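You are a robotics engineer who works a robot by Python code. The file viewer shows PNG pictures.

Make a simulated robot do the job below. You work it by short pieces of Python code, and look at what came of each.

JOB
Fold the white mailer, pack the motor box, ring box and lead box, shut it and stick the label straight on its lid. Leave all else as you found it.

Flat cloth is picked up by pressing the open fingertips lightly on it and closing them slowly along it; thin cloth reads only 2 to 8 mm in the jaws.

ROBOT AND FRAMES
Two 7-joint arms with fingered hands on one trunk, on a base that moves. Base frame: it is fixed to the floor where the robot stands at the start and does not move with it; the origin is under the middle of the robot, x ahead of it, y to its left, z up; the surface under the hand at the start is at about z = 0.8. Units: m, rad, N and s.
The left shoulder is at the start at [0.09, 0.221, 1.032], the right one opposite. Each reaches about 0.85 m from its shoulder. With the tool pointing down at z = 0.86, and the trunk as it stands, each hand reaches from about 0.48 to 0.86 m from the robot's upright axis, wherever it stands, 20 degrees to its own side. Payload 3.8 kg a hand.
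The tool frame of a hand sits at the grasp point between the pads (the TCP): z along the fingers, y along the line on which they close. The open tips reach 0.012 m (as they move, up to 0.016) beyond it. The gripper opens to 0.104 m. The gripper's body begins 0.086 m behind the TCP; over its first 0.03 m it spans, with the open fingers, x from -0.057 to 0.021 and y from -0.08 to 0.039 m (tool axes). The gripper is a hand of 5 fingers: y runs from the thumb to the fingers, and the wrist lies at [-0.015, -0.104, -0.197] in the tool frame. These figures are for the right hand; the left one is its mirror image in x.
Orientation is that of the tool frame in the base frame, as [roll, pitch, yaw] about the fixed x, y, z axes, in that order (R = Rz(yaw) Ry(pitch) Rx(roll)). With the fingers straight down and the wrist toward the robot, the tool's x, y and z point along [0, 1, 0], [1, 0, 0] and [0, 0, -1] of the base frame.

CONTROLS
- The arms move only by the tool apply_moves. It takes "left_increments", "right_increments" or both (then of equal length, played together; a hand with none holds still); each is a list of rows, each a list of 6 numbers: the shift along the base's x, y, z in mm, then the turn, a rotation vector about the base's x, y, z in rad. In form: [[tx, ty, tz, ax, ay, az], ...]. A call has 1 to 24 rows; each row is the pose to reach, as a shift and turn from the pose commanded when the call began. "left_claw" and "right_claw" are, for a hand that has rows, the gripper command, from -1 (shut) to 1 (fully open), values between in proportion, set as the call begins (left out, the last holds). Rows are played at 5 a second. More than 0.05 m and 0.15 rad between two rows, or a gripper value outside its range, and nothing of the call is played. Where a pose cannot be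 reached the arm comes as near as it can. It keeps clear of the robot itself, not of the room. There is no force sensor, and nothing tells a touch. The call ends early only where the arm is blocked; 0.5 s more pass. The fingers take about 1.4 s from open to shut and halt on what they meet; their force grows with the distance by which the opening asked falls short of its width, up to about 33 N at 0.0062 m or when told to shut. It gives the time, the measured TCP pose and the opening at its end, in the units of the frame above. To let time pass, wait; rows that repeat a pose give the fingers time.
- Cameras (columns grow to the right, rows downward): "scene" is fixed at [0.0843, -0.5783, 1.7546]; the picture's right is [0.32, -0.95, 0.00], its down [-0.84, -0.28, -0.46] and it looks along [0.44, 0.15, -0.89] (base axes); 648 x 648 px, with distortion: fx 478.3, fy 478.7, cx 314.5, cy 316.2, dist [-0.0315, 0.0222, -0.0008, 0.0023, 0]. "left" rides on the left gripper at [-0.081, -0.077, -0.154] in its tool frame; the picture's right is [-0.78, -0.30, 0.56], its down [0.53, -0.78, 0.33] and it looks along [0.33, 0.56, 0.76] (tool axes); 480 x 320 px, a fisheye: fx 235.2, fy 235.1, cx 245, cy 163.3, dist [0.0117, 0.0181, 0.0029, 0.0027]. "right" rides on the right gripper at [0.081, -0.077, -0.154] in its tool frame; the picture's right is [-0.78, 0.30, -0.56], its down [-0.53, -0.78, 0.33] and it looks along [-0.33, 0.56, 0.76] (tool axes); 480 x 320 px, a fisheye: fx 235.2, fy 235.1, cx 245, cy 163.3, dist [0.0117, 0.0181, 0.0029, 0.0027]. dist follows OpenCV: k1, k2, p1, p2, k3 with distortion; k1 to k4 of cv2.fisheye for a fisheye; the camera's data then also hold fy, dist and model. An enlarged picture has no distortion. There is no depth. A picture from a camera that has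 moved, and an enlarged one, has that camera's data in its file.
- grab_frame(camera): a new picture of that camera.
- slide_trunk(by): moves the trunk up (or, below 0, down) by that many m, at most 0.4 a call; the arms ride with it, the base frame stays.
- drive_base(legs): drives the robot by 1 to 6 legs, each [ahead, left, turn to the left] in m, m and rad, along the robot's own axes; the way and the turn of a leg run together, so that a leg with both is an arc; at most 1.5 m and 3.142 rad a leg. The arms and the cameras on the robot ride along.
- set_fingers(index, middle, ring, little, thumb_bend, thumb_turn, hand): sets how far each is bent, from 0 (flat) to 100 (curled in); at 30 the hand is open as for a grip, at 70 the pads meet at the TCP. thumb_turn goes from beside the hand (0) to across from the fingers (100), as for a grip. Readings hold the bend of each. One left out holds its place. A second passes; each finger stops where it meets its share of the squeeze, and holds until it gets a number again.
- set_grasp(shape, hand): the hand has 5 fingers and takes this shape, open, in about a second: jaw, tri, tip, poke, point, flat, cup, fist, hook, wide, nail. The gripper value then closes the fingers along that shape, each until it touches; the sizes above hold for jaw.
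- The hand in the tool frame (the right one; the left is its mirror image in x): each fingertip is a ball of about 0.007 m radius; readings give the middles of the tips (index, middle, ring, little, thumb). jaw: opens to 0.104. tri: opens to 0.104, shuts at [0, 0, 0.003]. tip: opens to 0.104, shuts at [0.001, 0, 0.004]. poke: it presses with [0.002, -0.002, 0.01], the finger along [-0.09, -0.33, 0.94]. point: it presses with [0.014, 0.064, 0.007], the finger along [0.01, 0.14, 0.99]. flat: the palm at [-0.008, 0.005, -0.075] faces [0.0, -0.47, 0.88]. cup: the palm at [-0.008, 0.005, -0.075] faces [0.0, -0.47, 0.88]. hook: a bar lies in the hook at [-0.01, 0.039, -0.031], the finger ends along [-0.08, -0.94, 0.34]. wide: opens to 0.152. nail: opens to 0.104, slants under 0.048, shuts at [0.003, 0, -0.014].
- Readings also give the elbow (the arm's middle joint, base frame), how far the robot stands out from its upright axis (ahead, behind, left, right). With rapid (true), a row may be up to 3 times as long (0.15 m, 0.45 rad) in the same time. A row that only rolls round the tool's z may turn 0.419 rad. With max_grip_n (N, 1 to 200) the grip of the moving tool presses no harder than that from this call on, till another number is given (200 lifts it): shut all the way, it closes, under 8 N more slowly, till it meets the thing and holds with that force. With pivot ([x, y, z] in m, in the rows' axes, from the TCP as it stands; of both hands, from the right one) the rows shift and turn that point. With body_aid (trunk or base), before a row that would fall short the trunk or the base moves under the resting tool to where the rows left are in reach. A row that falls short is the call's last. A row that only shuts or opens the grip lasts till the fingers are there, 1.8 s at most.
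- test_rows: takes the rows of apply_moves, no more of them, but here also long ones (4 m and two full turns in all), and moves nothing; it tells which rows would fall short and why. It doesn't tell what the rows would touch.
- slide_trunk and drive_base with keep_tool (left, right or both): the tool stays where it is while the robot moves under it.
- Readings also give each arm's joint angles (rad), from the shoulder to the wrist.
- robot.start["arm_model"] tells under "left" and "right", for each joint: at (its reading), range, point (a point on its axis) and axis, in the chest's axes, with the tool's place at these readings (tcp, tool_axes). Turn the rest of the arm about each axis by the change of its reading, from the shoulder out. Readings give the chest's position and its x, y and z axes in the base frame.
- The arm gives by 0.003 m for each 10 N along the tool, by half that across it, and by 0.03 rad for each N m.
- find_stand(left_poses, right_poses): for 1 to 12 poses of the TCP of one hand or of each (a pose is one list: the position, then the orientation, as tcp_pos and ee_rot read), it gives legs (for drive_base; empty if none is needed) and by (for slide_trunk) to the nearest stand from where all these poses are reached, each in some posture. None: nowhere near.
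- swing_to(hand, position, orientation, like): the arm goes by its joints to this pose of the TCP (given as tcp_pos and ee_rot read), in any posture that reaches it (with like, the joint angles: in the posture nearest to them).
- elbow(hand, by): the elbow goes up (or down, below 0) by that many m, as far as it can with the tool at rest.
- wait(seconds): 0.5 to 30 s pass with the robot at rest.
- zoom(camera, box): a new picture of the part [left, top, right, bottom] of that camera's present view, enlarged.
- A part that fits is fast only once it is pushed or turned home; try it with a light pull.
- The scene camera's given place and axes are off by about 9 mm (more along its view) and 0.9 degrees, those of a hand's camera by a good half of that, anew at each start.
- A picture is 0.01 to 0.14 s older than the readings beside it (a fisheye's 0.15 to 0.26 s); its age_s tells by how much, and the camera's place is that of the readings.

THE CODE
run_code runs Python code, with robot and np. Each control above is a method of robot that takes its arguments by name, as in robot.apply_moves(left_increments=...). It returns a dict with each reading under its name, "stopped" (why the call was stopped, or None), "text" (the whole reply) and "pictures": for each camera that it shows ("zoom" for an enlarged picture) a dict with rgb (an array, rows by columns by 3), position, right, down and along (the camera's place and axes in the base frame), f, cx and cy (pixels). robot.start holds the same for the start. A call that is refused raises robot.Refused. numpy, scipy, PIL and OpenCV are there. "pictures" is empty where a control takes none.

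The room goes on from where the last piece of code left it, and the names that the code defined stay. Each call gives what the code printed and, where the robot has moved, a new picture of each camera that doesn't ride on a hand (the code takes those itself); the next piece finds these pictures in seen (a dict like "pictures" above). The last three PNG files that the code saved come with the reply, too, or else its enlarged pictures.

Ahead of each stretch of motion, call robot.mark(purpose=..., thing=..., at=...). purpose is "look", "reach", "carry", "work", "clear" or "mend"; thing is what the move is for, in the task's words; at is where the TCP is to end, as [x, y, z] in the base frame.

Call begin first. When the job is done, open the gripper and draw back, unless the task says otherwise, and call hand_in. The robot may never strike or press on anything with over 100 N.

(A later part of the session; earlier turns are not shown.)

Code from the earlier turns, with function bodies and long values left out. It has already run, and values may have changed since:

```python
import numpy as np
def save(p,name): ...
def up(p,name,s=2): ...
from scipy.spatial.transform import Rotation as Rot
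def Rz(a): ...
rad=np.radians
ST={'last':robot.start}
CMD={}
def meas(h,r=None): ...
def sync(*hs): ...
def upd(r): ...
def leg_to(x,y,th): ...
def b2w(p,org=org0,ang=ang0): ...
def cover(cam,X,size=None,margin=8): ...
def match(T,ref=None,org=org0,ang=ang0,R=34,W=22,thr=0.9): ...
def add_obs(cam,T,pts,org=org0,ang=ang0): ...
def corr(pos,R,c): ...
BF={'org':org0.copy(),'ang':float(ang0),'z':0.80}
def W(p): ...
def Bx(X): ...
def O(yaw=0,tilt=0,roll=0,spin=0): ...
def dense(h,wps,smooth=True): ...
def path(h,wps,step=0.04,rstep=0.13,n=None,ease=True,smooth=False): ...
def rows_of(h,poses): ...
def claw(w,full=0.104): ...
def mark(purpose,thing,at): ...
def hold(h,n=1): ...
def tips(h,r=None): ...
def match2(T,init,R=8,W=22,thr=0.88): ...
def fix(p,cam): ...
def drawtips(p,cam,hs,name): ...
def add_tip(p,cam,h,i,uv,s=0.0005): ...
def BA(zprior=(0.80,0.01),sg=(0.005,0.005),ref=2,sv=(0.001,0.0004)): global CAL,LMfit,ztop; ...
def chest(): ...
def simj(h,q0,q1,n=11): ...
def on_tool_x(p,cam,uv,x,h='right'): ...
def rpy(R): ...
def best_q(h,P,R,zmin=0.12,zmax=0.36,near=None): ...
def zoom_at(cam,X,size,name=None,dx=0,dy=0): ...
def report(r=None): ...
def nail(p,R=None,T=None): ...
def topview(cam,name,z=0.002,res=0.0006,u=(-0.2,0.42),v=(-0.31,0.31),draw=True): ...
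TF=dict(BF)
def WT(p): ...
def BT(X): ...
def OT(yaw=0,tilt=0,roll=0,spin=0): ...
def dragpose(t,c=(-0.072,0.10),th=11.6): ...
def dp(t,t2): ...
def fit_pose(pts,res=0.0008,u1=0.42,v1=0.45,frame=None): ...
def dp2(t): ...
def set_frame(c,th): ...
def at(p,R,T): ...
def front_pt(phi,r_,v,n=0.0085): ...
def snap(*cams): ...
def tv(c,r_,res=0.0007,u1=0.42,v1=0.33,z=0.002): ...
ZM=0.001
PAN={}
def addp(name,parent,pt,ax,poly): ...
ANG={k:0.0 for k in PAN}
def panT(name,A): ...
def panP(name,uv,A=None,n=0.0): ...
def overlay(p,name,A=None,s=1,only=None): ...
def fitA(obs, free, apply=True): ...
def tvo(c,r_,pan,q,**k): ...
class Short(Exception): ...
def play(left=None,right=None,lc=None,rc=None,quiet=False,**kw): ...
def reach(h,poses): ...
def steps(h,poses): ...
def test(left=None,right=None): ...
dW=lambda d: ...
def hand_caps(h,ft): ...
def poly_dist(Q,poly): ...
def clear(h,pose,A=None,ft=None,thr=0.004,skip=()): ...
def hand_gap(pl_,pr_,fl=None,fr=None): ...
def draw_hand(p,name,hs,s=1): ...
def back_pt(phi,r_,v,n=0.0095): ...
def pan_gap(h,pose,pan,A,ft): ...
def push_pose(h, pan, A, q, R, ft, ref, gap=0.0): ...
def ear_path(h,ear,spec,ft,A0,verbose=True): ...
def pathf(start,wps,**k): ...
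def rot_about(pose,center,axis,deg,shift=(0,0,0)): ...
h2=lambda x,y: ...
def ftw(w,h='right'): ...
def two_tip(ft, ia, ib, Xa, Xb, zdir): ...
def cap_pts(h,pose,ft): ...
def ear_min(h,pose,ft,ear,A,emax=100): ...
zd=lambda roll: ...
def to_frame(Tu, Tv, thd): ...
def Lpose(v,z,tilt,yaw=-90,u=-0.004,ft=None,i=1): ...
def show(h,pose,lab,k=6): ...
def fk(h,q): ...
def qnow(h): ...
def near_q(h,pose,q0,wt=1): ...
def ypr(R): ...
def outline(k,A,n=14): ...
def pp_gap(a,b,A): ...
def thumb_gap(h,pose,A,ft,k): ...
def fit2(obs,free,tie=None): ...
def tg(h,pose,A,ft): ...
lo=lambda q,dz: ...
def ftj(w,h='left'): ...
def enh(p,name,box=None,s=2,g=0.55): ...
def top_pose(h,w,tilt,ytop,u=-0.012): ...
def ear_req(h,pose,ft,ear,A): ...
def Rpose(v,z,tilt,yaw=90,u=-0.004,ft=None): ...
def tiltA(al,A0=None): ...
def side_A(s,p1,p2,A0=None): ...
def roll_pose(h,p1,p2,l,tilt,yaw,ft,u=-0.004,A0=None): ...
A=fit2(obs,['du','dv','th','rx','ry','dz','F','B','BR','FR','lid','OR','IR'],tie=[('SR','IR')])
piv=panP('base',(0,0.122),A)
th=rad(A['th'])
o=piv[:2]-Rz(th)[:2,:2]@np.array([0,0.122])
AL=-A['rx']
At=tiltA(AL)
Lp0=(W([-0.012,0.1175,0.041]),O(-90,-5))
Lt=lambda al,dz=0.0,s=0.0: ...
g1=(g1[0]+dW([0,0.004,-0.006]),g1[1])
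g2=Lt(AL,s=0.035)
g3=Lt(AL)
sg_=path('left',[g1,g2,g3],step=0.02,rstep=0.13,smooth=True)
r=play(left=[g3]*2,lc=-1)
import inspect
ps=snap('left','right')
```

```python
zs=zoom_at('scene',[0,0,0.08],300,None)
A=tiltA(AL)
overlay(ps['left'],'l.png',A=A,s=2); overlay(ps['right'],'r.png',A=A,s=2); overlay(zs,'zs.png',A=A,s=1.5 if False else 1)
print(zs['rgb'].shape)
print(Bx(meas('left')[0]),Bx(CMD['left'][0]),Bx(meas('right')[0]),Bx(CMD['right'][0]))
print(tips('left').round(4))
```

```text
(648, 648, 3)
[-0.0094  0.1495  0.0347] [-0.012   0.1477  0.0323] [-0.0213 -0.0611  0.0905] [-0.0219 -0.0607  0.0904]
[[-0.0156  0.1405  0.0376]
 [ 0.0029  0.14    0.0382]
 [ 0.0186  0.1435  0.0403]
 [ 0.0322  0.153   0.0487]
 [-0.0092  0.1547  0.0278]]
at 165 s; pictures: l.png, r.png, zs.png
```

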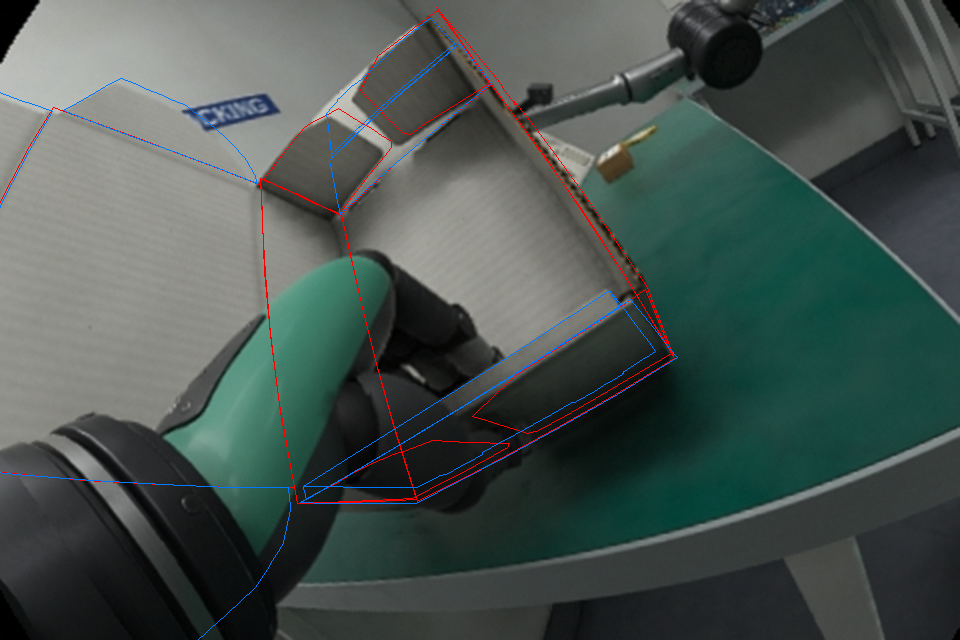

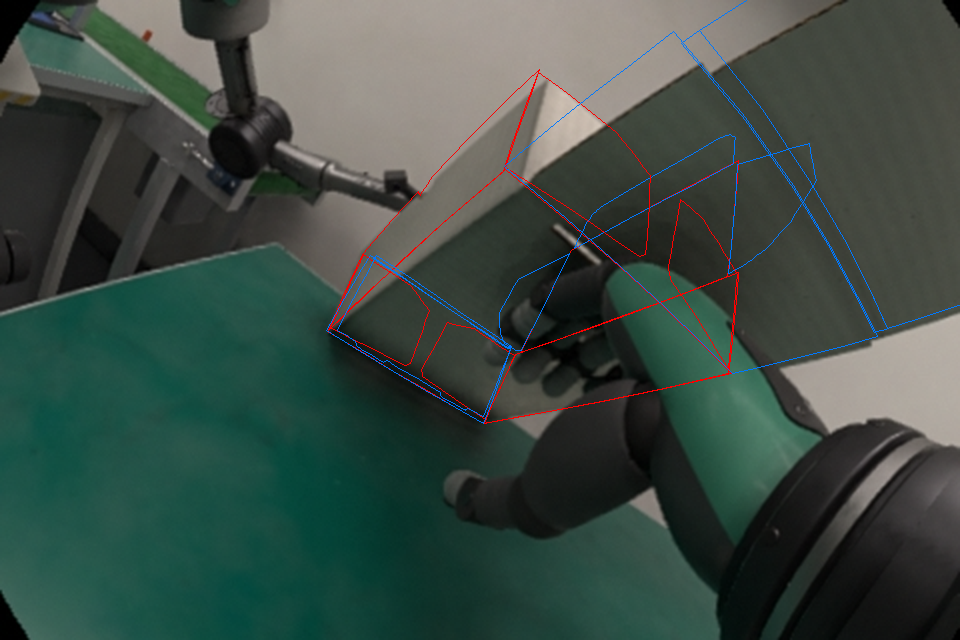

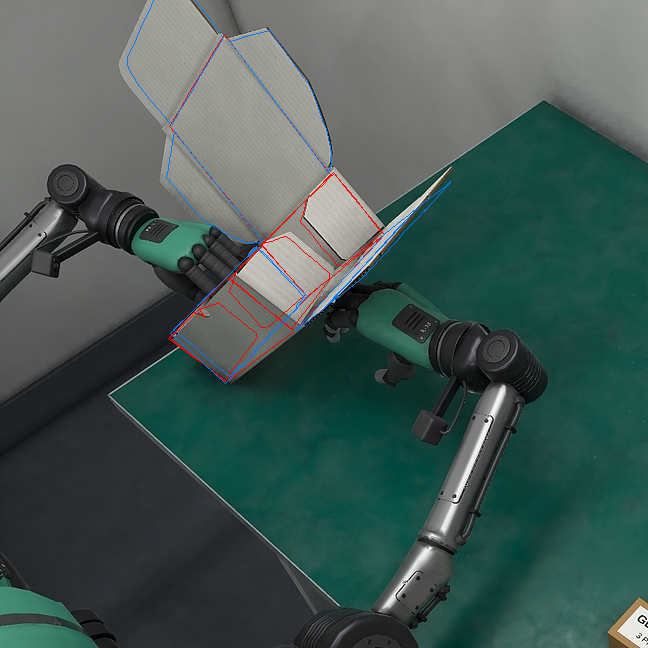

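```python
for k in ['base','F','B','OR','SR','IR','lid','DR','tuck','FR','BR']:
    print(k,PAN[k][0],np.round(PAN[k][1],4) if PAN[k][1] is not None else None,np.round(np.array(PAN[k][3]),4).tolist())
print(ZM)
pr,pl=ps['right'],ps['left']
obs=[(pr,h2(333,330),'base',(-0.081,0.122)),(pr,h2(524,183),'base',(-0.081,-0.1205)),(pr,h2(549,80),'F',(-0.158,-0.119)),(pr,h2(703,65),'OR',(-0.080,-0.2005)),(pr,h2(872,346),'OR',(0.080,-0.2005)),
(pl,h2(668,357),'base',(-0.081,0.122)),(pl,h2(428,17),'F',(-0.158,-0.119)),(pl,h2(257,187),'B',(0.158,-0.119)),(pl,h2(50,113),'lid',(0.314,-0.111)),
(zs,(227,384),'base',(-0.081,0.122)),(zs,(168,337),'F',(-0.158,0.119)),(zs,(334,168),'B',(0.158,-0.119))]
ANG_=dict(ANG)
ANG.update(rx=-44,dv=tiltA(44)['dv'],dz=tiltA(44)['dz'])
A=fit2(obs,['du','dv','dz','th','rx','ry','OR','lid'])
for k in ('rx','dv','dz'): ANG.pop(k)
print(W(panP('base',(0,0.122),A))[2]-BF['z'], panP('base',(0,0.122),A),panP('base',(-0.08,0.122),A),panP('base',(0.08,0.122),A))
```

```text
base None [0.    0.    0.001] [[-0.08, -0.1205, 0.001], [0.08, -0.1205, 0.001], [0.08, 0.1205, 0.001], [-0.08, 0.1205, 0.001]]
F base [-0.08   0.     0.001] [[-0.08, -0.119, 0.001], [-0.1578, -0.119, 0.001], [-0.1578, -0.011, 0.001], [-0.147, 0.0, 0.001], [-0.1578, 0.011, 0.001], [-0.1578, 0.119, 0.001], [-0.08, 0.119, 0.001]]
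B base [0.08  0.    0.001] [[0.08, -0.119, 0.001], [0.1578, -0.119, 0.001], [0.1578, 0.119, 0.001], [0.08, 0.119, 0.001]]
OR base [ 0.    -0.121  0.001] [[-0.081, -0.121, 0.001], [-0.081, -0.201, 0.001], [0.081, -0.201, 0.001], [0.081, -0.121, 0.001]]
SR OR [ 0.     -0.2005  0.001 ] [[-0.077, -0.2005, 0.001], [-0.077, -0.207, 0.001], [0.077, -0.207, 0.001], [0.077, -0.2005, 0.001]]
IR SR [ 0.    -0.207  0.001] [[-0.077, -0.207, 0.001], [-0.074, -0.284, 0.001], [-0.057, -0.284, 0.001], [-0.055, -0.287, 0.001], [-0.029, -0.287, 0.001], [-0.027, -0.284, 0.001], [0.027, -0.284, 0.001], [0.029, -0.287, 0.001], [0.055, -0.287, 0.001], [0.057, -0.284, 0.001], [0.074, -0.284, 0.001], [0.077, -0.207, 0.001]]
lid B [0.1578 0.     0.001 ] [[0.1578, -0.111, 0.001], [0.314, -0.111, 0.001], [0.314, 0.111, 0.001], [0.1578, 0.111, 0.001]]
DR lid [ 0.     -0.1105  0.001 ] [[0.161, -0.111, 0.001], [0.163, -0.122, 0.001], [0.172, -0.139, 0.001], [0.19, -0.157, 0.001], [0.2265, -0.1797, 0.001], [0.2825, -0.1797, 0.001], [0.307, -0.111, 0.001]]
tuck lid [0.313 0.    0.001] [[0.313, -0.106, 0.001], [0.366, -0.106, 0.001], [0.381, -0.099, 0.001], [0.386, -0.085, 0.001], [0.386, 0.085, 0.001], [0.381, 0.099, 0.001], [0.366, 0.106, 0.001], [0.313, 0.106, 0.001]]
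FR F [ 0.     -0.1185  0.001 ] [[-0.083, -0.119, 0.001], [-0.083, -0.19, 0.001], [-0.087, -0.194, 0.001], [-0.1397, -0.194, 0.001], [-0.1524, -0.169, 0.001], [-0.156, -0.119, 0.001]]
BR B [ 0.     -0.1185  0.001 ] [[0.083, -0.119, 0.001], [0.083, -0.19, 0.001], [0.087, -0.194, 0.001], [0.1397, -0.194, 0.001], [0.1524, -0.169, 0.001], [0.156, -0.119, 0.001]]
0.001
{'du': 5.3, 'dv': 36.7, 'dz': 85.5, 'th': 2.0, 'rx': -43.9, 'ry': 0.3, 'OR': 2.1, 'lid': -3.1} res mm [3.3 1.5 1.7 0.3 1.1 2.7 1.1 1.8 0.9 2.9 1.  1.8]
0.0015982260994795716 [0.0017 0.1252 0.0016] [-0.0782  0.1224  0.0021] [0.0817 0.128  0.0011]
at 165 s; pictures: none, as the robot has not moved
```

```python
set_frame((0.006,0.0033),rad(2.0)); AL=43.9
ANG['OR']=2.0
Lp0=rot_about(CMD['left'],[0,0.122,0],[1,0,0],AL)
print('Lp0',Bx(Lp0[0]),np.degrees(Rot.from_matrix(O(-90,-5).T@Lp0[1]).as_rotvec()))
Lm0=rot_about(meas('left'),[0,0.122,0],[1,0,0],AL); print('measured, flat',Bx(Lm0[0]),np.degrees(Rot.from_matrix(O(-90,-5).T@Lm0[1]).as_rotvec()))
ftR=np.array(ST['last']['right_fingertips']); print(ftR)
for st in [(15,14,4,.024,47,71),(10,36,8,.025,47,74),(5,58,10,.033,47,79),(1,76,14,.042,48,84),(0,88,24,.044,52,88),(0,90,48,.043,52,90),(0,90,70,.042,41,90),(0,90,82,.033,37,90),(0,90,97,.039,22,90),(0,90,113,.043,11,90),(0,90,128,.047,-2,90)]:
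    al,p1,p2,l,tilt,yaw=st
    pose,A,info=roll_pose('right',p1,p2,l,tilt,-yaw,ftR,A0=tiltA(al))
    print(st,Bx(pose[0]).round(3),info,'|',clear('right',pose,A,ftR,0.006),'| d %.3f'%reach('right',[pose])[0],'wrist T',BT(pose[0]+pose[1]@np.array([-0.015,-0.104,-0.197])).round(3))
```

```text
frame in T [0.0267 0.1064 0.0007] 19.04699136773052
Lp0 [-0.0129  0.1162  0.0392] [-0.9101 -1.2683  1.5465]
measured, flat [-0.0103  0.1157  0.042 ] [-0.5534 -1.3955  1.7125]
[[ 0.006   0.0316  0.004 ]
 [-0.0106  0.0329  0.0032]
 [-0.0263  0.0332  0.0001]
 [-0.0421  0.0342 -0.012 ]
 [ 0.0002 -0.033   0.0027]]
(15, 14, 4, 0.024, 47, 71) [-0.022 -0.251  0.061] m1 l=0.057 | IR:m1-0 | d 0.596 wrist T [ 0.103 -0.353  0.12 ]
(10, 36, 8, 0.025, 47, 74) [-0.021 -0.235  0.087] m1 l=0.067 | IR:m1+0 | d 0.594 wrist T [ 0.11  -0.336  0.146]
(5, 58, 10, 0.033, 47, 79) [-0.019 -0.211  0.103] m2 l=0.051 | IR:m2-0 | d 0.599 wrist T [ 0.122 -0.31   0.161]
(1, 76, 14, 0.042, 48, 84) [-0.017 -0.177  0.109] m2 l=0.063 | IR:m2+0 | d 0.602 wrist T [ 0.132 -0.273  0.164]
(0, 88, 24, 0.044, 52, 88) [-0.015 -0.138  0.107] i3 l=0.043 | IR:i3-0 | d 0.605 wrist T [ 0.136 -0.234  0.147]
(0, 90, 48, 0.043, 52, 90) [-0.015 -0.116  0.099] i3 l=0.042 | FR:t3+0 OR:t3+4 IR:i3+0 | d 0.606 wrist T [ 0.136 -0.21   0.139]
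(0, 90, 70, 0.042, 41, 90) [-0.015 -0.108  0.09 ] i3 l=0.041 | FR:t3-2 OR:t3+1 IR:i3+0 | d 0.595 wrist T [ 0.13  -0.192  0.172]
(0, 90, 82, 0.033, 37, 90) [-0.015 -0.114  0.083] i3 l=0.032 | FR:t3+5 IR:i3+0 | d 0.594 wrist T [ 0.13  -0.191  0.178]
(0, 90, 97, 0.039, 22, 90) [-0.015 -0.108  0.081] i3 l=0.038 | FR:t3+4 IR:i3-0 | d 0.581 wrist T [ 0.118 -0.156  0.225]
(0, 90, 113, 0.043, 11, 90) [-0.015 -0.105  0.074] i3 l=0.042 | FR:t3+3 IR:i3+0 | d 0.573 wrist T [ 0.107 -0.125  0.248]
(0, 90, 128, 0.047, -2, 90) [-0.015 -0.105  0.067] i3 l=0.046 | FR:t3+4 IR:i3-0 | d 0.567 wrist T [ 0.093 -0.084  0.268]
at 165 s; pictures: none, as the robot has not moved
```

```python
import copy
BF0=copy.deepcopy(BF)
STS=[(15,14,4,.024,47,71),(10,36,8,.025,47,74),(5,58,10,.033,47,79),(1,76,14,.042,48,84),(0,88,24,.044,52,88),(0,90,48,.043,52,90),(0,90,70,.042,41,90),(0,90,82,.033,37,90),(0,90,97,.039,22,90),(0,90,113,.043,11,90),(0,90,128,.047,-2,90)]
Rs0=[roll_pose('right',p1,p2,l,tilt,-yaw,ftR,A0=tiltA(al))[0] for al,p1,p2,l,tilt,yaw in STS]
Ls0=[Lt(s[0]) for s in STS]
for Tu,Tv,th in [(-0.01,0.105,19),(-0.01,0.105,10),(-0.02,0.10,12),(-0.03,0.09,12),(-0.03,0.09,5)]:
    M,fr=to_frame(Tu,Tv,th)
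    print((Tu,Tv,th))
    test(left=[M(1,p) for p in Ls0],right=[M(1,p) for p in Rs0])
print(qnow('left').round(2),qnow('right').round(2))
print([ (np.round(j['range'],2)) for j in robot.start['arm_model']['right']['joints']] if 'joints' in robot.start['arm_model']['right'] else robot.start['arm_model']['right'].keys())
```

```text
(-0.01, 0.105, 19)
left d 0.393..0.398 step 0.037 0.504 every row is in reach
right d 0.531..0.570 step 0.182 0.281 every row is in reach
(-0.01, 0.105, 10)
left d 0.430..0.434 step 0.018 0.528 every row is in reach
right d 0.495..0.520 step 0.185 0.430 every row is in reach
(-0.02, 0.1, 12)
left d 0.412..0.414 step 0.033 0.519 every row is in reach
right d 0.495..0.522 step 0.189 0.397 every row is in reach
(-0.03, 0.09, 12)
left d 0.400..0.402 step 0.046 0.519 every row is in reach
right d 0.483..0.513 step 0.200 0.397 every row is in reach
(-0.03, 0.09, 5)
left d 0.426..0.434 step 0.033 0.560 every row is in reach
right d 0.444..0.474 step 0.207 0.516 every row is in reach
[ 0.47  0.75  0.05  1.71  2.   -1.32 -1.16] [ 1.25  0.3  -0.63  1.13  2.04 -1.48 -1.26]
dict_keys(['at', 'range', 'point', 'axis', 'slides', 'tcp', 'tool_axes'])
at 165 s; pictures: scene
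```

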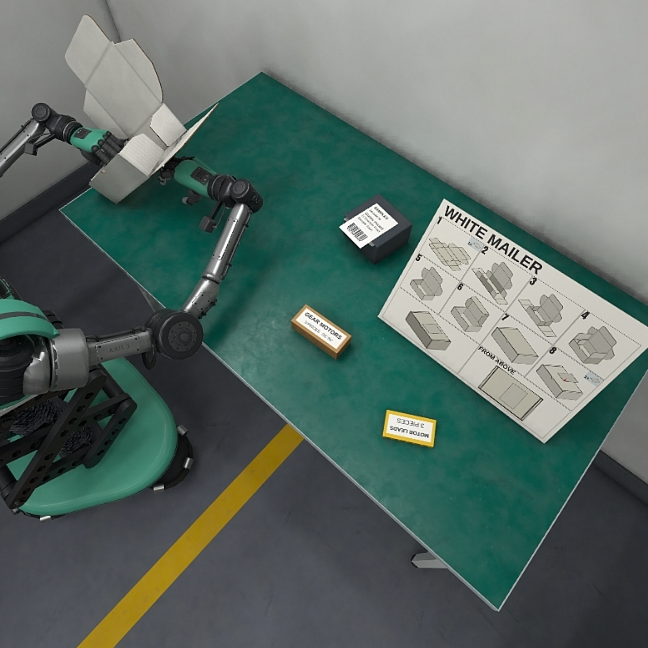

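```python
from scipy.spatial.transform import Slerp
def lerp_pose(a,b,t):
    return (a[0]+(b[0]-a[0])*t, Slerp([0,1],Rot.from_matrix([a[1],b[1]]))([np.clip(t,0,1)]).as_matrix()[0])
sm=lambda x:(lambda y:y*y*(3-2*y))(np.clip(x,0,1))
Re,Ae,info=roll_pose('right',2,0,0.030,47,-72,ftR,A0=tiltA(19.5)); print(Bx(Re[0]),info)
M,fr=to_frame(-0.015,0.10,13)
n=11; Lp=[];Rp=[]
for i in range(1,n+1):
    t=i/n; s=sm(t); tr=sm(t/0.85); al=AL+(20.5-AL)*sm((t-0.05)/0.95)
    r_=lerp_pose(CMD['right'],Re,tr); r_=(r_[0]-np.array([0,0,0.012*np.sin(np.pi*min(tr*1.0,1))]),r_[1])
    l_=Lt(al,dz=0.003*min(1,i/2))
    print(i,'al %.1f'%al,Bx(r_[0]).round(3),clear('right',r_,tiltA(al),ftR,0.02))
    Lp.append(M(sm((t-0.1)/0.9),l_)); Rp.append(M(sm((t-0.1)/0.9),r_))
test(left=Lp,right=Rp)
for st in [(15,14,4,.030,47,72),(10,36,8,.028,47,75),(5,58,10,.033,47,79),(1,76,14,.039,48,84),(0,88,24,.043,52,88)]:
    al,p1,p2,l,tilt,yaw=st
    pose,A,info=roll_pose('right',p1,p2,l,tilt,-yaw,ftR,A0=tiltA(al))
    print(st,Bx(pose[0]).round(3),info,'|',clear('right',pose,A,ftR,0.006))
```

```text
[-0.0217 -0.2527  0.0577] m1 l=0.056
1 al 43.8 [-0.03  -0.069  0.088] base:m1-1 FR:m1+13 OR:m1+5
2 al 42.7 [-0.029 -0.085  0.082] base:m1+10 FR:m1+20 OR:m1+10
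3 al 40.6 [-0.028 -0.109  0.074] 
4 al 37.9 [-0.027 -0.137  0.066] 
5 al 34.8 [-0.026 -0.168  0.061] 
6 al 31.4 [-0.024 -0.197  0.058] 
7 al 28.2 [-0.023 -0.223  0.057] 
8 al 25.2 [-0.022 -0.242  0.057] 
9 al 22.7 [-0.022 -0.252  0.058] 
10 al 21.1 [-0.022 -0.253  0.058] IR:m1+11
11 al 20.5 [-0.022 -0.253  0.058] IR:m1+7
left d 0.417..0.448 step 0.004 0.060 every row is in reach
right d 0.521..0.555 step 0.030 0.056 every row is in reach
(15, 14, 4, 0.03, 47, 72) [-0.022 -0.256  0.065] m1 l=0.063 | IR:m1-0
(10, 36, 8, 0.028, 47, 75) [-0.021 -0.237  0.09 ] m1 l=0.070 | IR:m1-0
(5, 58, 10, 0.033, 47, 79) [-0.019 -0.211  0.103] m2 l=0.051 | IR:m2-0
(1, 76, 14, 0.039, 48, 84) [-0.017 -0.177  0.106] m2 l=0.060 | IR:m2-0
(0, 88, 24, 0.043, 52, 88) [-0.015 -0.138  0.106] i3 l=0.042 | IR:i3-0
at 165 s; pictures: scene
```

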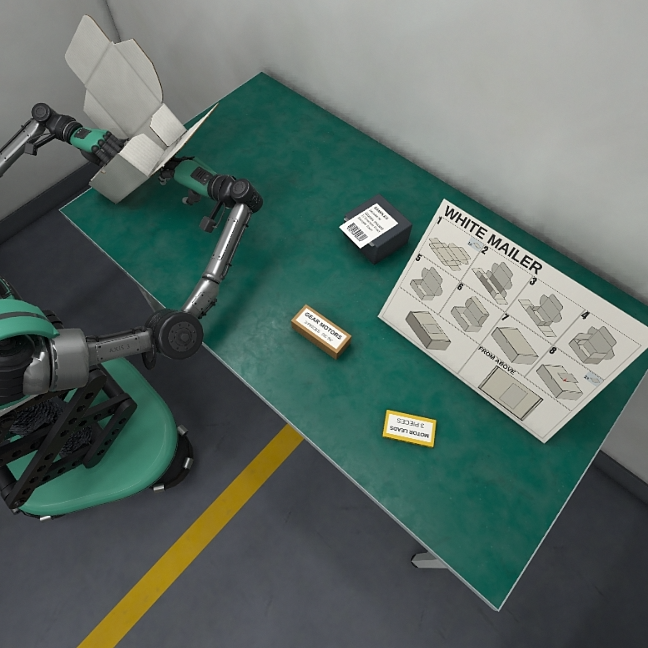

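```python
mark('mend','white mailer: lower it onto the right fingers under its side panel',Rp[-1][0])
r=play(left=Lp,right=Rp)
Lp0=M(1,Lp0); BF['org']=fr[0][:2].copy(); BF['ang']=fr[1]; AL=20.5
ps=snap('left','right'); zs=zoom_at('scene',[0,0,0.06],300,None)
A=tiltA(AL)
overlay(ps['left'],'l.png',A=A,s=2); overlay(ps['right'],'r.png',A=A,s=2); overlay(zs,'zs.png',A=A,s=1)
print(Bx(meas('left')[0]),Bx(CMD['left'][0]),Bx(Lt(AL,0.003)[0]))
```

```text
left tcp [-0.0391  0.1411  0.0425] err mm [1.5 1.6 0.9] rot [-0.002  0.     0.005] w 0.0044 q [ 0.68  0.91 -0.18  1.86  1.79 -1.43 -0.88] elb [-0.25  0.47  0.08]
right tcp [-0.0891 -0.243   0.0581] err mm [ 0.7 -1.5  0.3] rot [-0.002 -0.005  0.001] w 0.0498 q [ 0.89  0.7  -0.34  1.35  2.21 -1.4  -1.34] elb [-0.47 -0.35  0.07]
[-0.0117  0.1331  0.0425] [-0.0129  0.1313  0.0415] [-0.0129  0.1313  0.0415]
at 167 s; pictures: scene, l.png, r.png, zs.png
```

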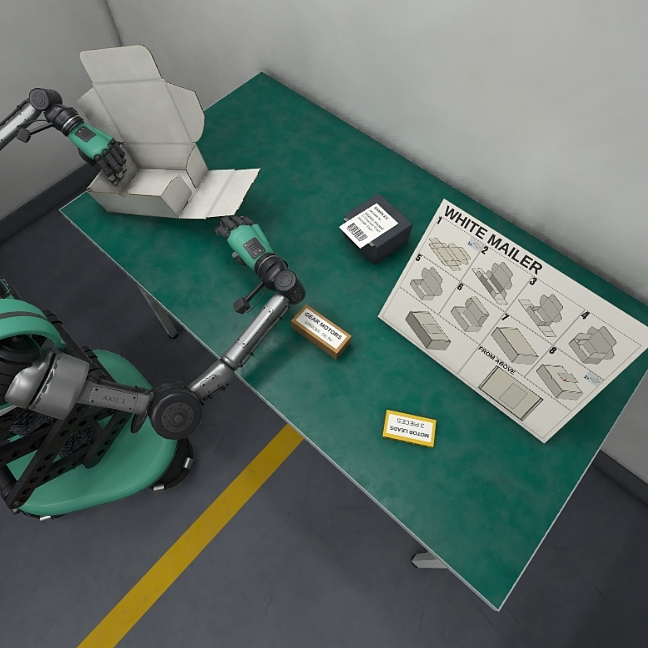

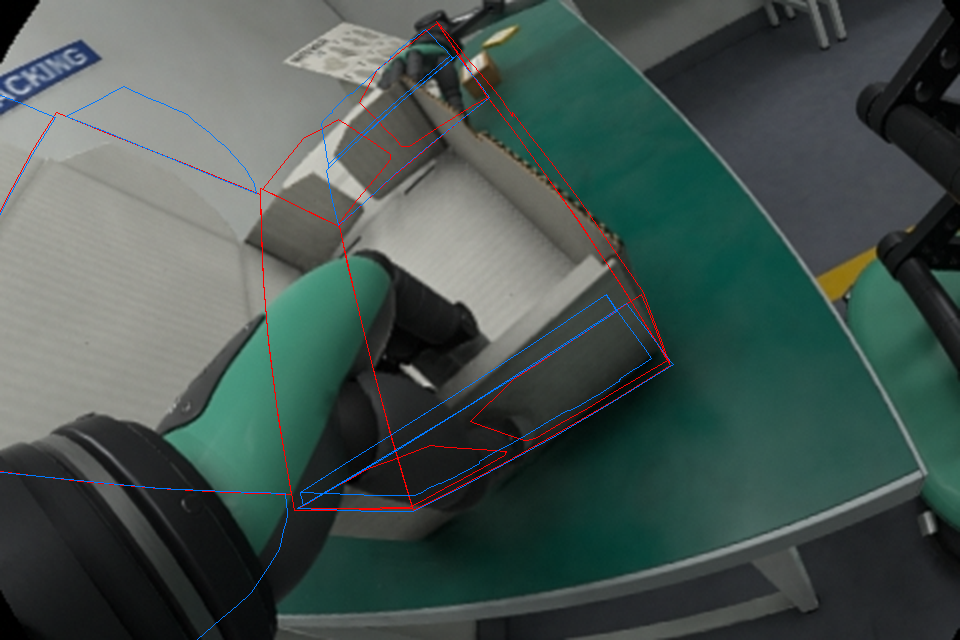

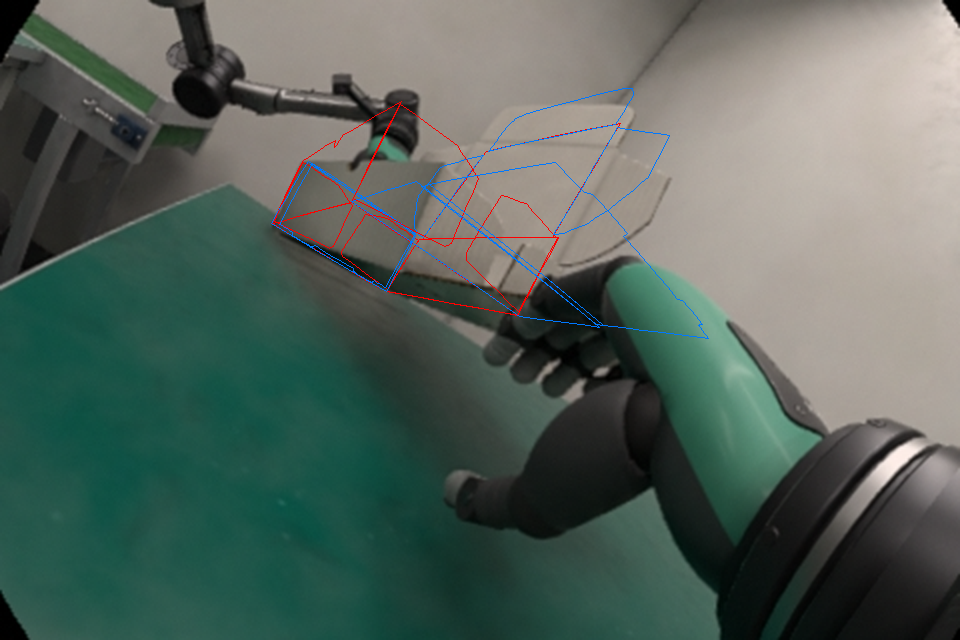

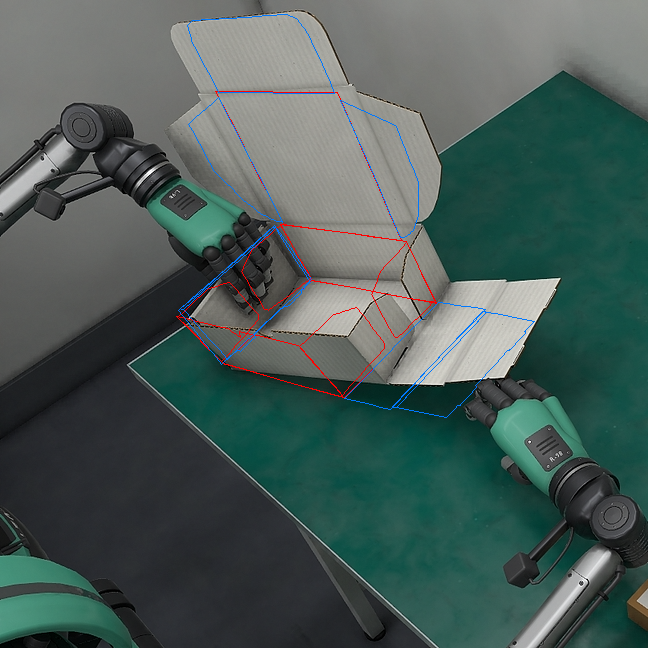

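```python
up(ps['left'],'l.png'); enh(ps['right'],'r.png',(110,30,370,230),4,1.0); save(zs,'zs.png')
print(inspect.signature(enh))
```

```text
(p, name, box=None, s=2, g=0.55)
at 167 s; pictures: l.png, r.png, zs.png
```

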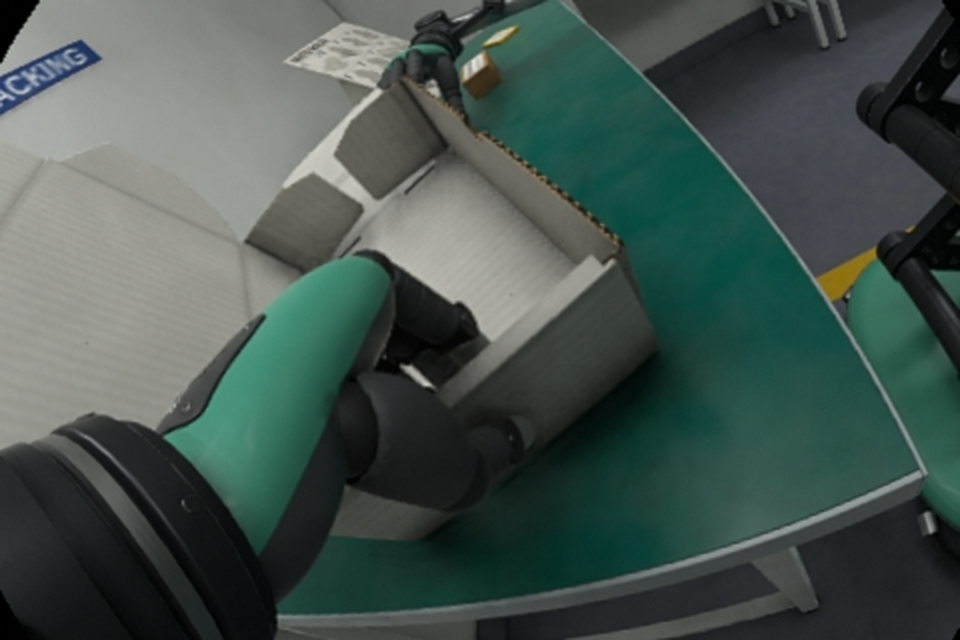

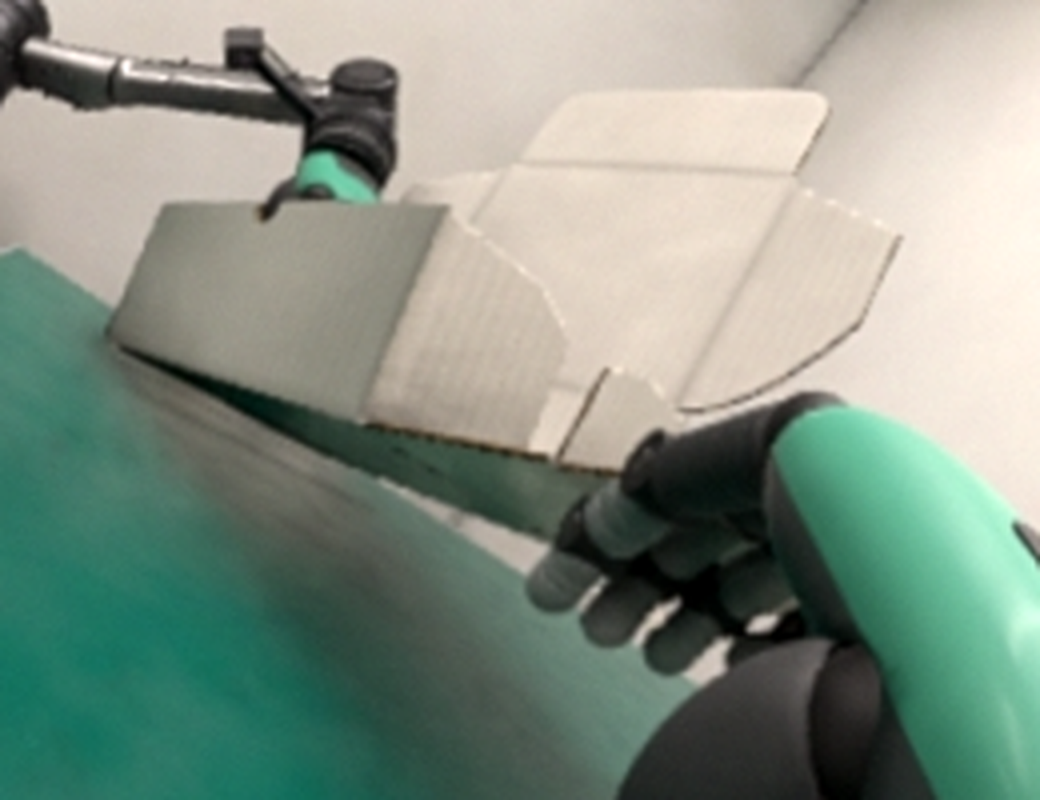

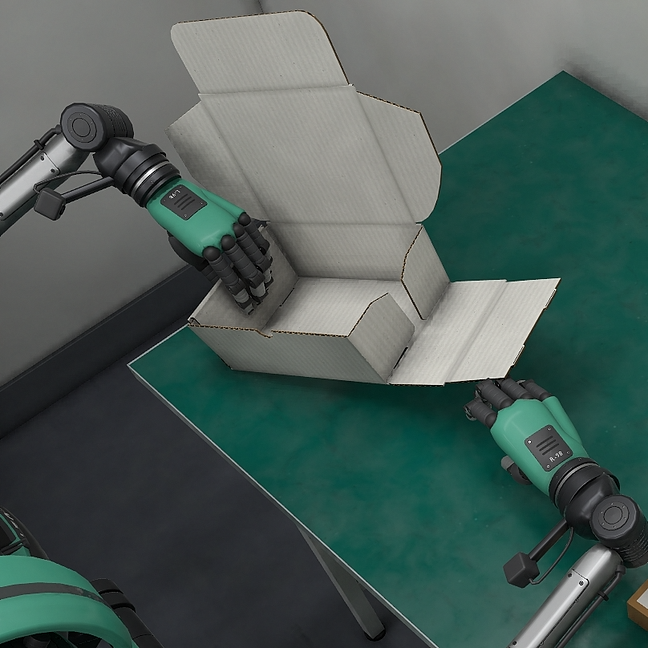

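```python
pr,pl=ps['right'],ps['left']
e4=lambda x,y:(110+(x+0.5)/4-0.5,30+(y+0.5)/4-0.5)
obs=[(pr,e4(108,338),'base',(-0.081,0.122)),(pr,e4(362,422),'base',(-0.081,-0.1205)),(pr,e4(447,207),'F',(-0.158,-0.119)),(pr,e4(162,206),'F',(-0.158,0.119)),(pr,e4(797,176),'lid',(0.314,-0.111)),(pr,e4(901,238),'DR',(0.2825,-0.1797)),
(pl,h2(659,350),'base',(-0.081,0.122)),(pl,h2(404,79),'F',(-0.158,-0.119)),(pl,h2(243,242),'B',(0.158,-0.119)),(pl,h2(45,160),'lid',(0.314,-0.111)),
(zs,(231,370),'base',(-0.081,0.122)),(zs,(188,322),'F',(-0.158,0.119)),(zs,(422,225),'B',(0.158,-0.119)),(zs,(388,384),'base',(-0.081,-0.1205)),(zs,(445,384),'OR',(-0.081,-0.2005)),(zs,(507,376),'IR',(-0.074,-0.284)),(zs,(559,278),'IR',(0.074,-0.284)),(zs,(349,337),'F',(-0.158,-0.119))]
def fitbox(obs,extra=('OR','lid'),al0=15):
    t=tiltA(al0); ANG.update(rx=-al0,dv=t['dv'],dz=t['dz'])
    try: A=fit2(obs,['du','dv','dz','th','rx','ry']+list(extra))
    finally:
        for k in ('rx','dv','dz'): ANG.pop(k)
    print('left foot',panP('base',(-0.08,0.122),A).round(4),panP('base',(0.08,0.122),A).round(4),'right edge',panP('base',(-0.08,-0.1205),A).round(4),panP('base',(0.08,-0.1205),A).round(4))
    return A
A=fitbox(obs)
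print(clear('right',meas('right'),A,ftR,0.03)); print(clear('left',meas('left'),A,None,0.01))
print(pan_gap('right',meas('right'),'IR',A,ftR))
R_,t_=panT('base',A); print('L tips in box',((tips('left')-t_)@R_).round(4)); print('R tips in box',((tips('right')-t_)@R_).round(4))
overlay(ps['left'],'l.png',A=A,s=2); overlay(ps['right'],'r.png',A=A,s=2); overlay(zs,'zs.png',A=A,s=1)
```

```text
{'du': 24.0, 'dv': 11.3, 'dz': 32.0, 'th': 12.2, 'rx': -16.5, 'ry': -0.2, 'OR': 6.6, 'lid': -1.9} res mm [2.9 1.3 1.4 1.  3.3 1.7 1.9 1.6 3.9 1.4 0.7 4.1 0.7 0.4 3.1 2.3 2.5 1.6]
left foot [-0.0788  0.109  -0.0019] [ 0.0775  0.1428 -0.0013] right edge [-0.03   -0.1183  0.0668] [ 0.1264 -0.0845  0.0674]
OR:i2+29 SR:m2+24 IR:r1-7 table:t3+25
FL:t3-2 BL:r3+3 OL:t3-3 SL:t2+3 IL:i3-4
(np.float64(-0.006909184877254205), 'r1', array([-0.0732, -0.2727, -0.0029]))
L tips in box [[-0.0173  0.1093  0.0429]
 [-0.0007  0.1085  0.0424]
 [ 0.0166  0.1074  0.0449]
 [ 0.0313  0.1043  0.0546]
 [-0.0096  0.1274  0.0454]]
R tips in box [[-0.0927 -0.2297 -0.0191]
 [-0.078  -0.2378 -0.0217]
 [-0.0654 -0.249  -0.0216]
 [-0.0561 -0.2647 -0.016 ]
 [-0.1103 -0.2568 -0.0754]]
at 167 s; pictures: l.png, r.png, zs.png
```

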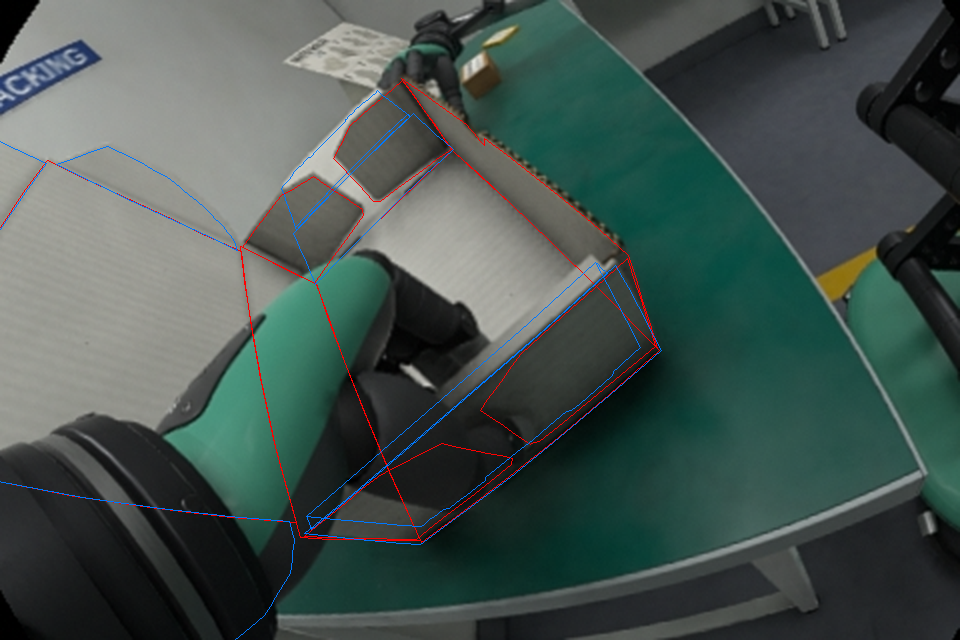

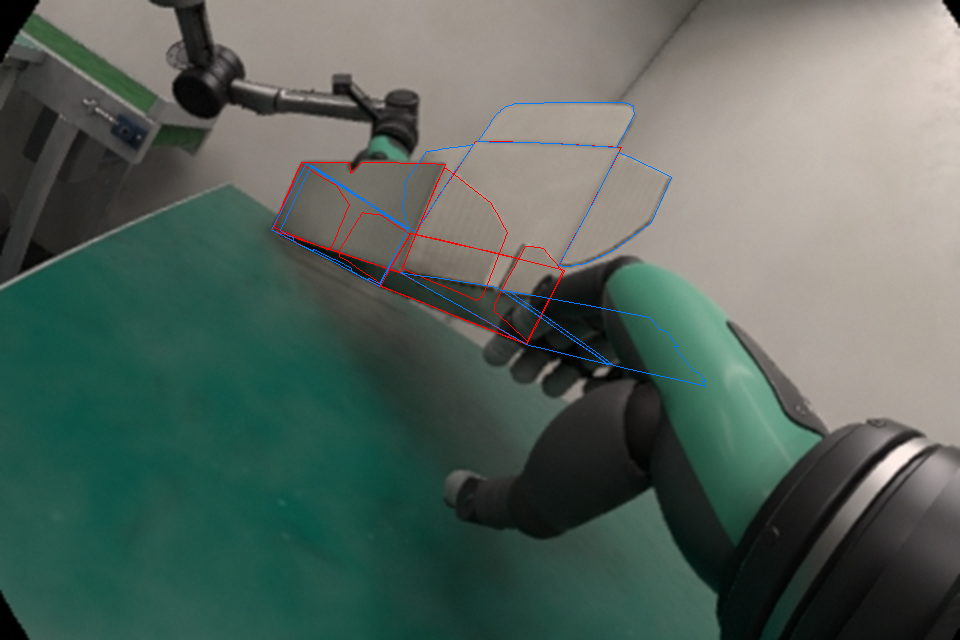

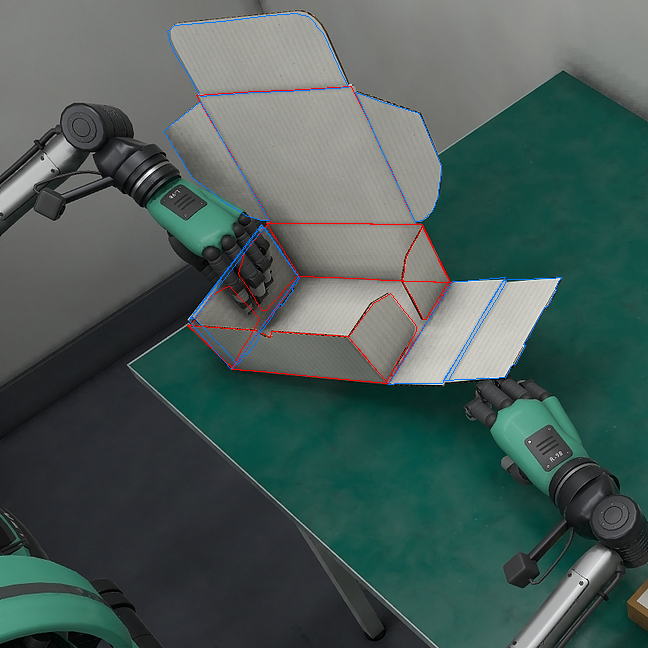

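```python
A_now=A
X=panP('IR',(-0.074,-0.27),A)
z1=zoom_at('scene',X,108,'z1.png'); z2=zoom_at('right',X,130,'z2.png'); z3=zoom_at('left',X,80,'z3.png')
print(np.round(ST['last']['left_fingertips'],4)); print({k:v for k,v in ST['last'].items() if 'bend' in k or 'fingers' in k})
```

```text
[[-0.0057  0.0107  0.0036]
 [ 0.0106  0.0078  0.0027]
 [ 0.0275  0.005  -0.0012]
 [ 0.0416  0.0049 -0.0121]
 [-0.0024 -0.0086  0.0007]]
{'left_bend': [67.0, 70.0, 71.0, 71.0, 67.0, 100.0], 'right_bend': [51.0, 50.0, 51.0, 51.0, 51.0, 100.0]}
at 167 s; pictures: z1.png, z2.png, z3.png
```

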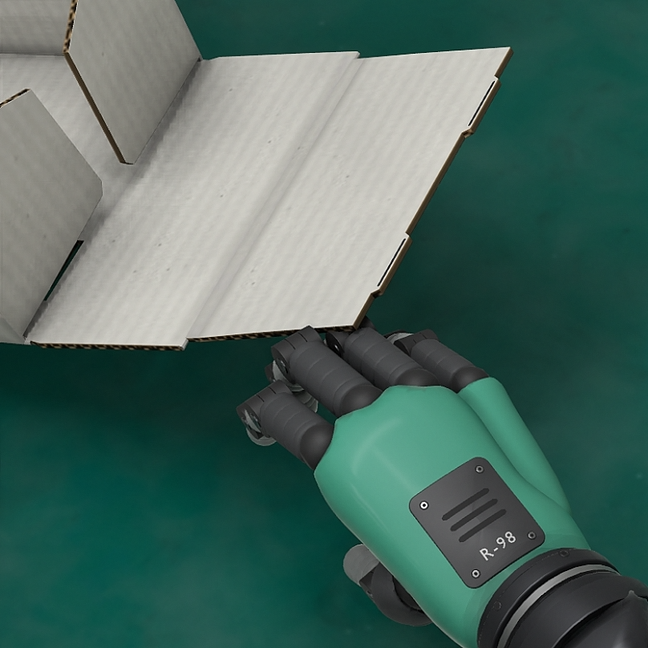

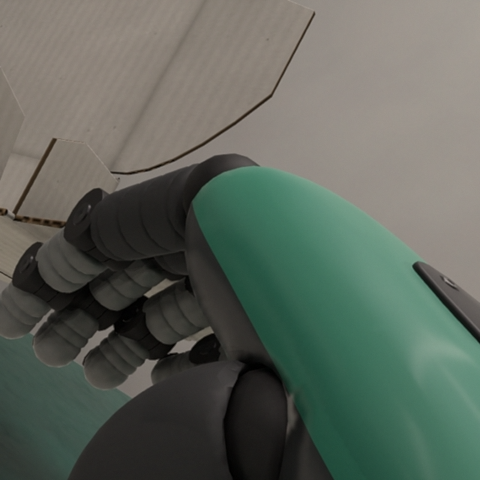

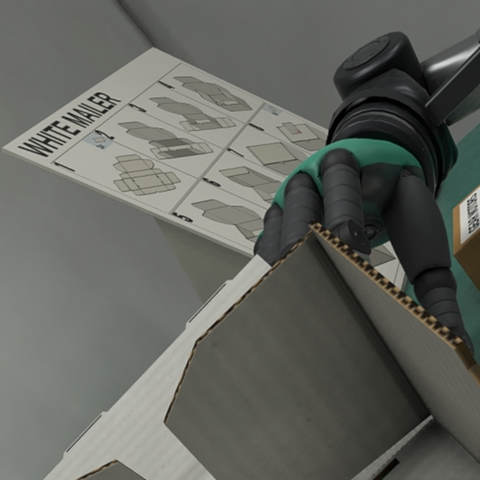

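```python
set_frame((0.0252,0.0068),rad(12.2)); AL=16.5; ANG['OR']=5.0; ANG['lid']=-2
Lp0=rot_about(CMD['left'],[0,0.122,0],[1,0,0],AL)
PC=np.array([-0.0135,0.1184,0.0425])   # pinch centre, box flat
Lp0=rot_about(Lp0,PC,[1,0,0],4.0)      # hand square to the wall
print('Lp0',Bx(Lp0[0]),np.degrees(Rot.from_matrix(O(-102,-5).T@Lp0[1]).as_rotvec()))
def Lq(al,rel=0,dz=0.0):
    p=rot_about(Lp0,PC,[1,0,0],-rel); return rot_about((p[0]+[0,0,dz],p[1]),[0,0.122,0],[1,0,0],-al)
print(np.linalg.norm(Lq(16.5,4)[0]-CMD['left'][0]))
c=rot_about((W(PC),np.eye(3)),[0,0.122,0],[1,0,0],-24)[0]; cB=Bx(c)
n=6; Lp=[];Rp=[]
for i in range(1,n+1):
    t=i/n; a=sm(t/0.6); y=sm((t-0.2)/0.8)
    Lp.append(rot_about(Lq(16.5+(24-16.5)*a,4+8*a,0.0),cB,[0,0,1],-13.5*y))
    Rp.append((CMD['right'][0]+np.array([0,0,-0.004*a]),CMD['right'][1]))
test(left=Lp,right=Rp)
o=rot_about((W([0,0,0]),np.eye(3)),cB,[0,0,1],-13)[0]; print('new T',BT(o),np.degrees(BF['ang']-TF['ang'])-13)
print(clear('left',Lq(24,12),tiltA(24),None,0.01))
```

```text
frame in T [0.008  0.1123 0.0007] 25.2
Lp0 [-0.011   0.1177  0.042 ] [-1.4155 -5.5357  1.3218]
2.7755575615628914e-17
left d 0.417..0.463 step 0.002 0.109 every row is in reach
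right d 0.521..0.522 step 0.002 0.000 every row is in reach
new T [-0.0202  0.0995  0.0007] 12.2
FL:t3-3 BL:r3+5 OL:t3-4 SL:t2+8 IL:i3-3
at 167 s; pictures: scene
```

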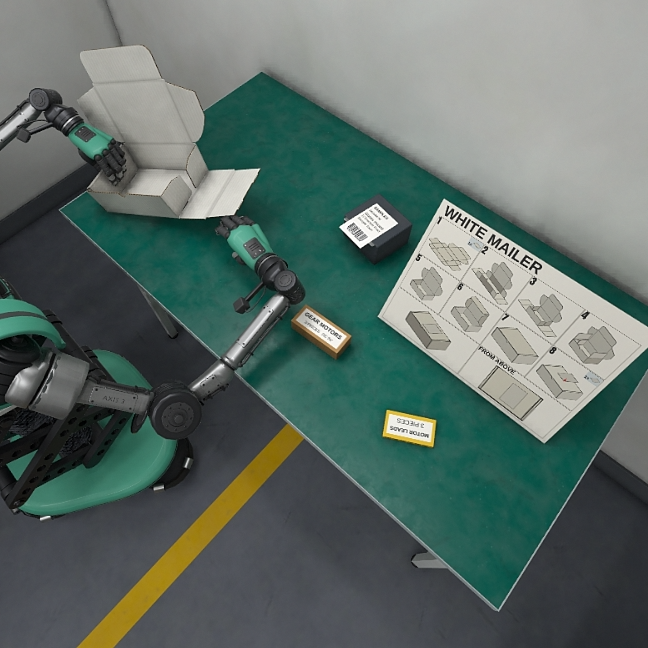

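```python
mark('mend','white mailer: swing its side panel over the right fingers',Lp[-1][0])
r=play(left=Lp)
Lp0=rot_about(Lp0,cB,[0,0,1],-13.5)
o=rot_about((W([0,0,0]),np.eye(3)),cB,[0,0,1],-13.5)[0]; BF['org']=o[:2].copy(); BF['ang']-=rad(13.5); AL=24
def look3(A=None,size=300,X=(0,0,0.06)):
    global ps,zs
    ps=snap('left','right'); zs=zoom_at('scene',list(X),size,None)
    overlay(ps['left'],'l.png',A=A or ANG,s=2); overlay(ps['right'],'r.png',A=A or ANG,s=2); overlay(zs,'zs.png',A=A or ANG,s=1)
look3(tiltA(AL))
print(np.linalg.norm(Lq(24,12)[0]-CMD['left'][0]))
```

```text
left tcp [-0.0125  0.1359  0.0403] err mm [-1.2  1.4 -0. ] rot [0.009 0.001 0.002] w 0.0046 q [ 0.67  0.8  -0.13  1.66  2.02 -1.57 -1.24] elb [-0.19  0.46  0.06]
right tcp [-0.1002 -0.2452  0.0583] err mm [ 0.5 -1.5  0.5] rot [-0.005 -0.003  0.003] w 0.0498 q [ 0.89  0.7  -0.34  1.35  2.21 -1.4  -1.34] elb [-0.5  -0.31  0.07]
0.0
at 169 s; pictures: scene, l.png, r.png, zs.png
```

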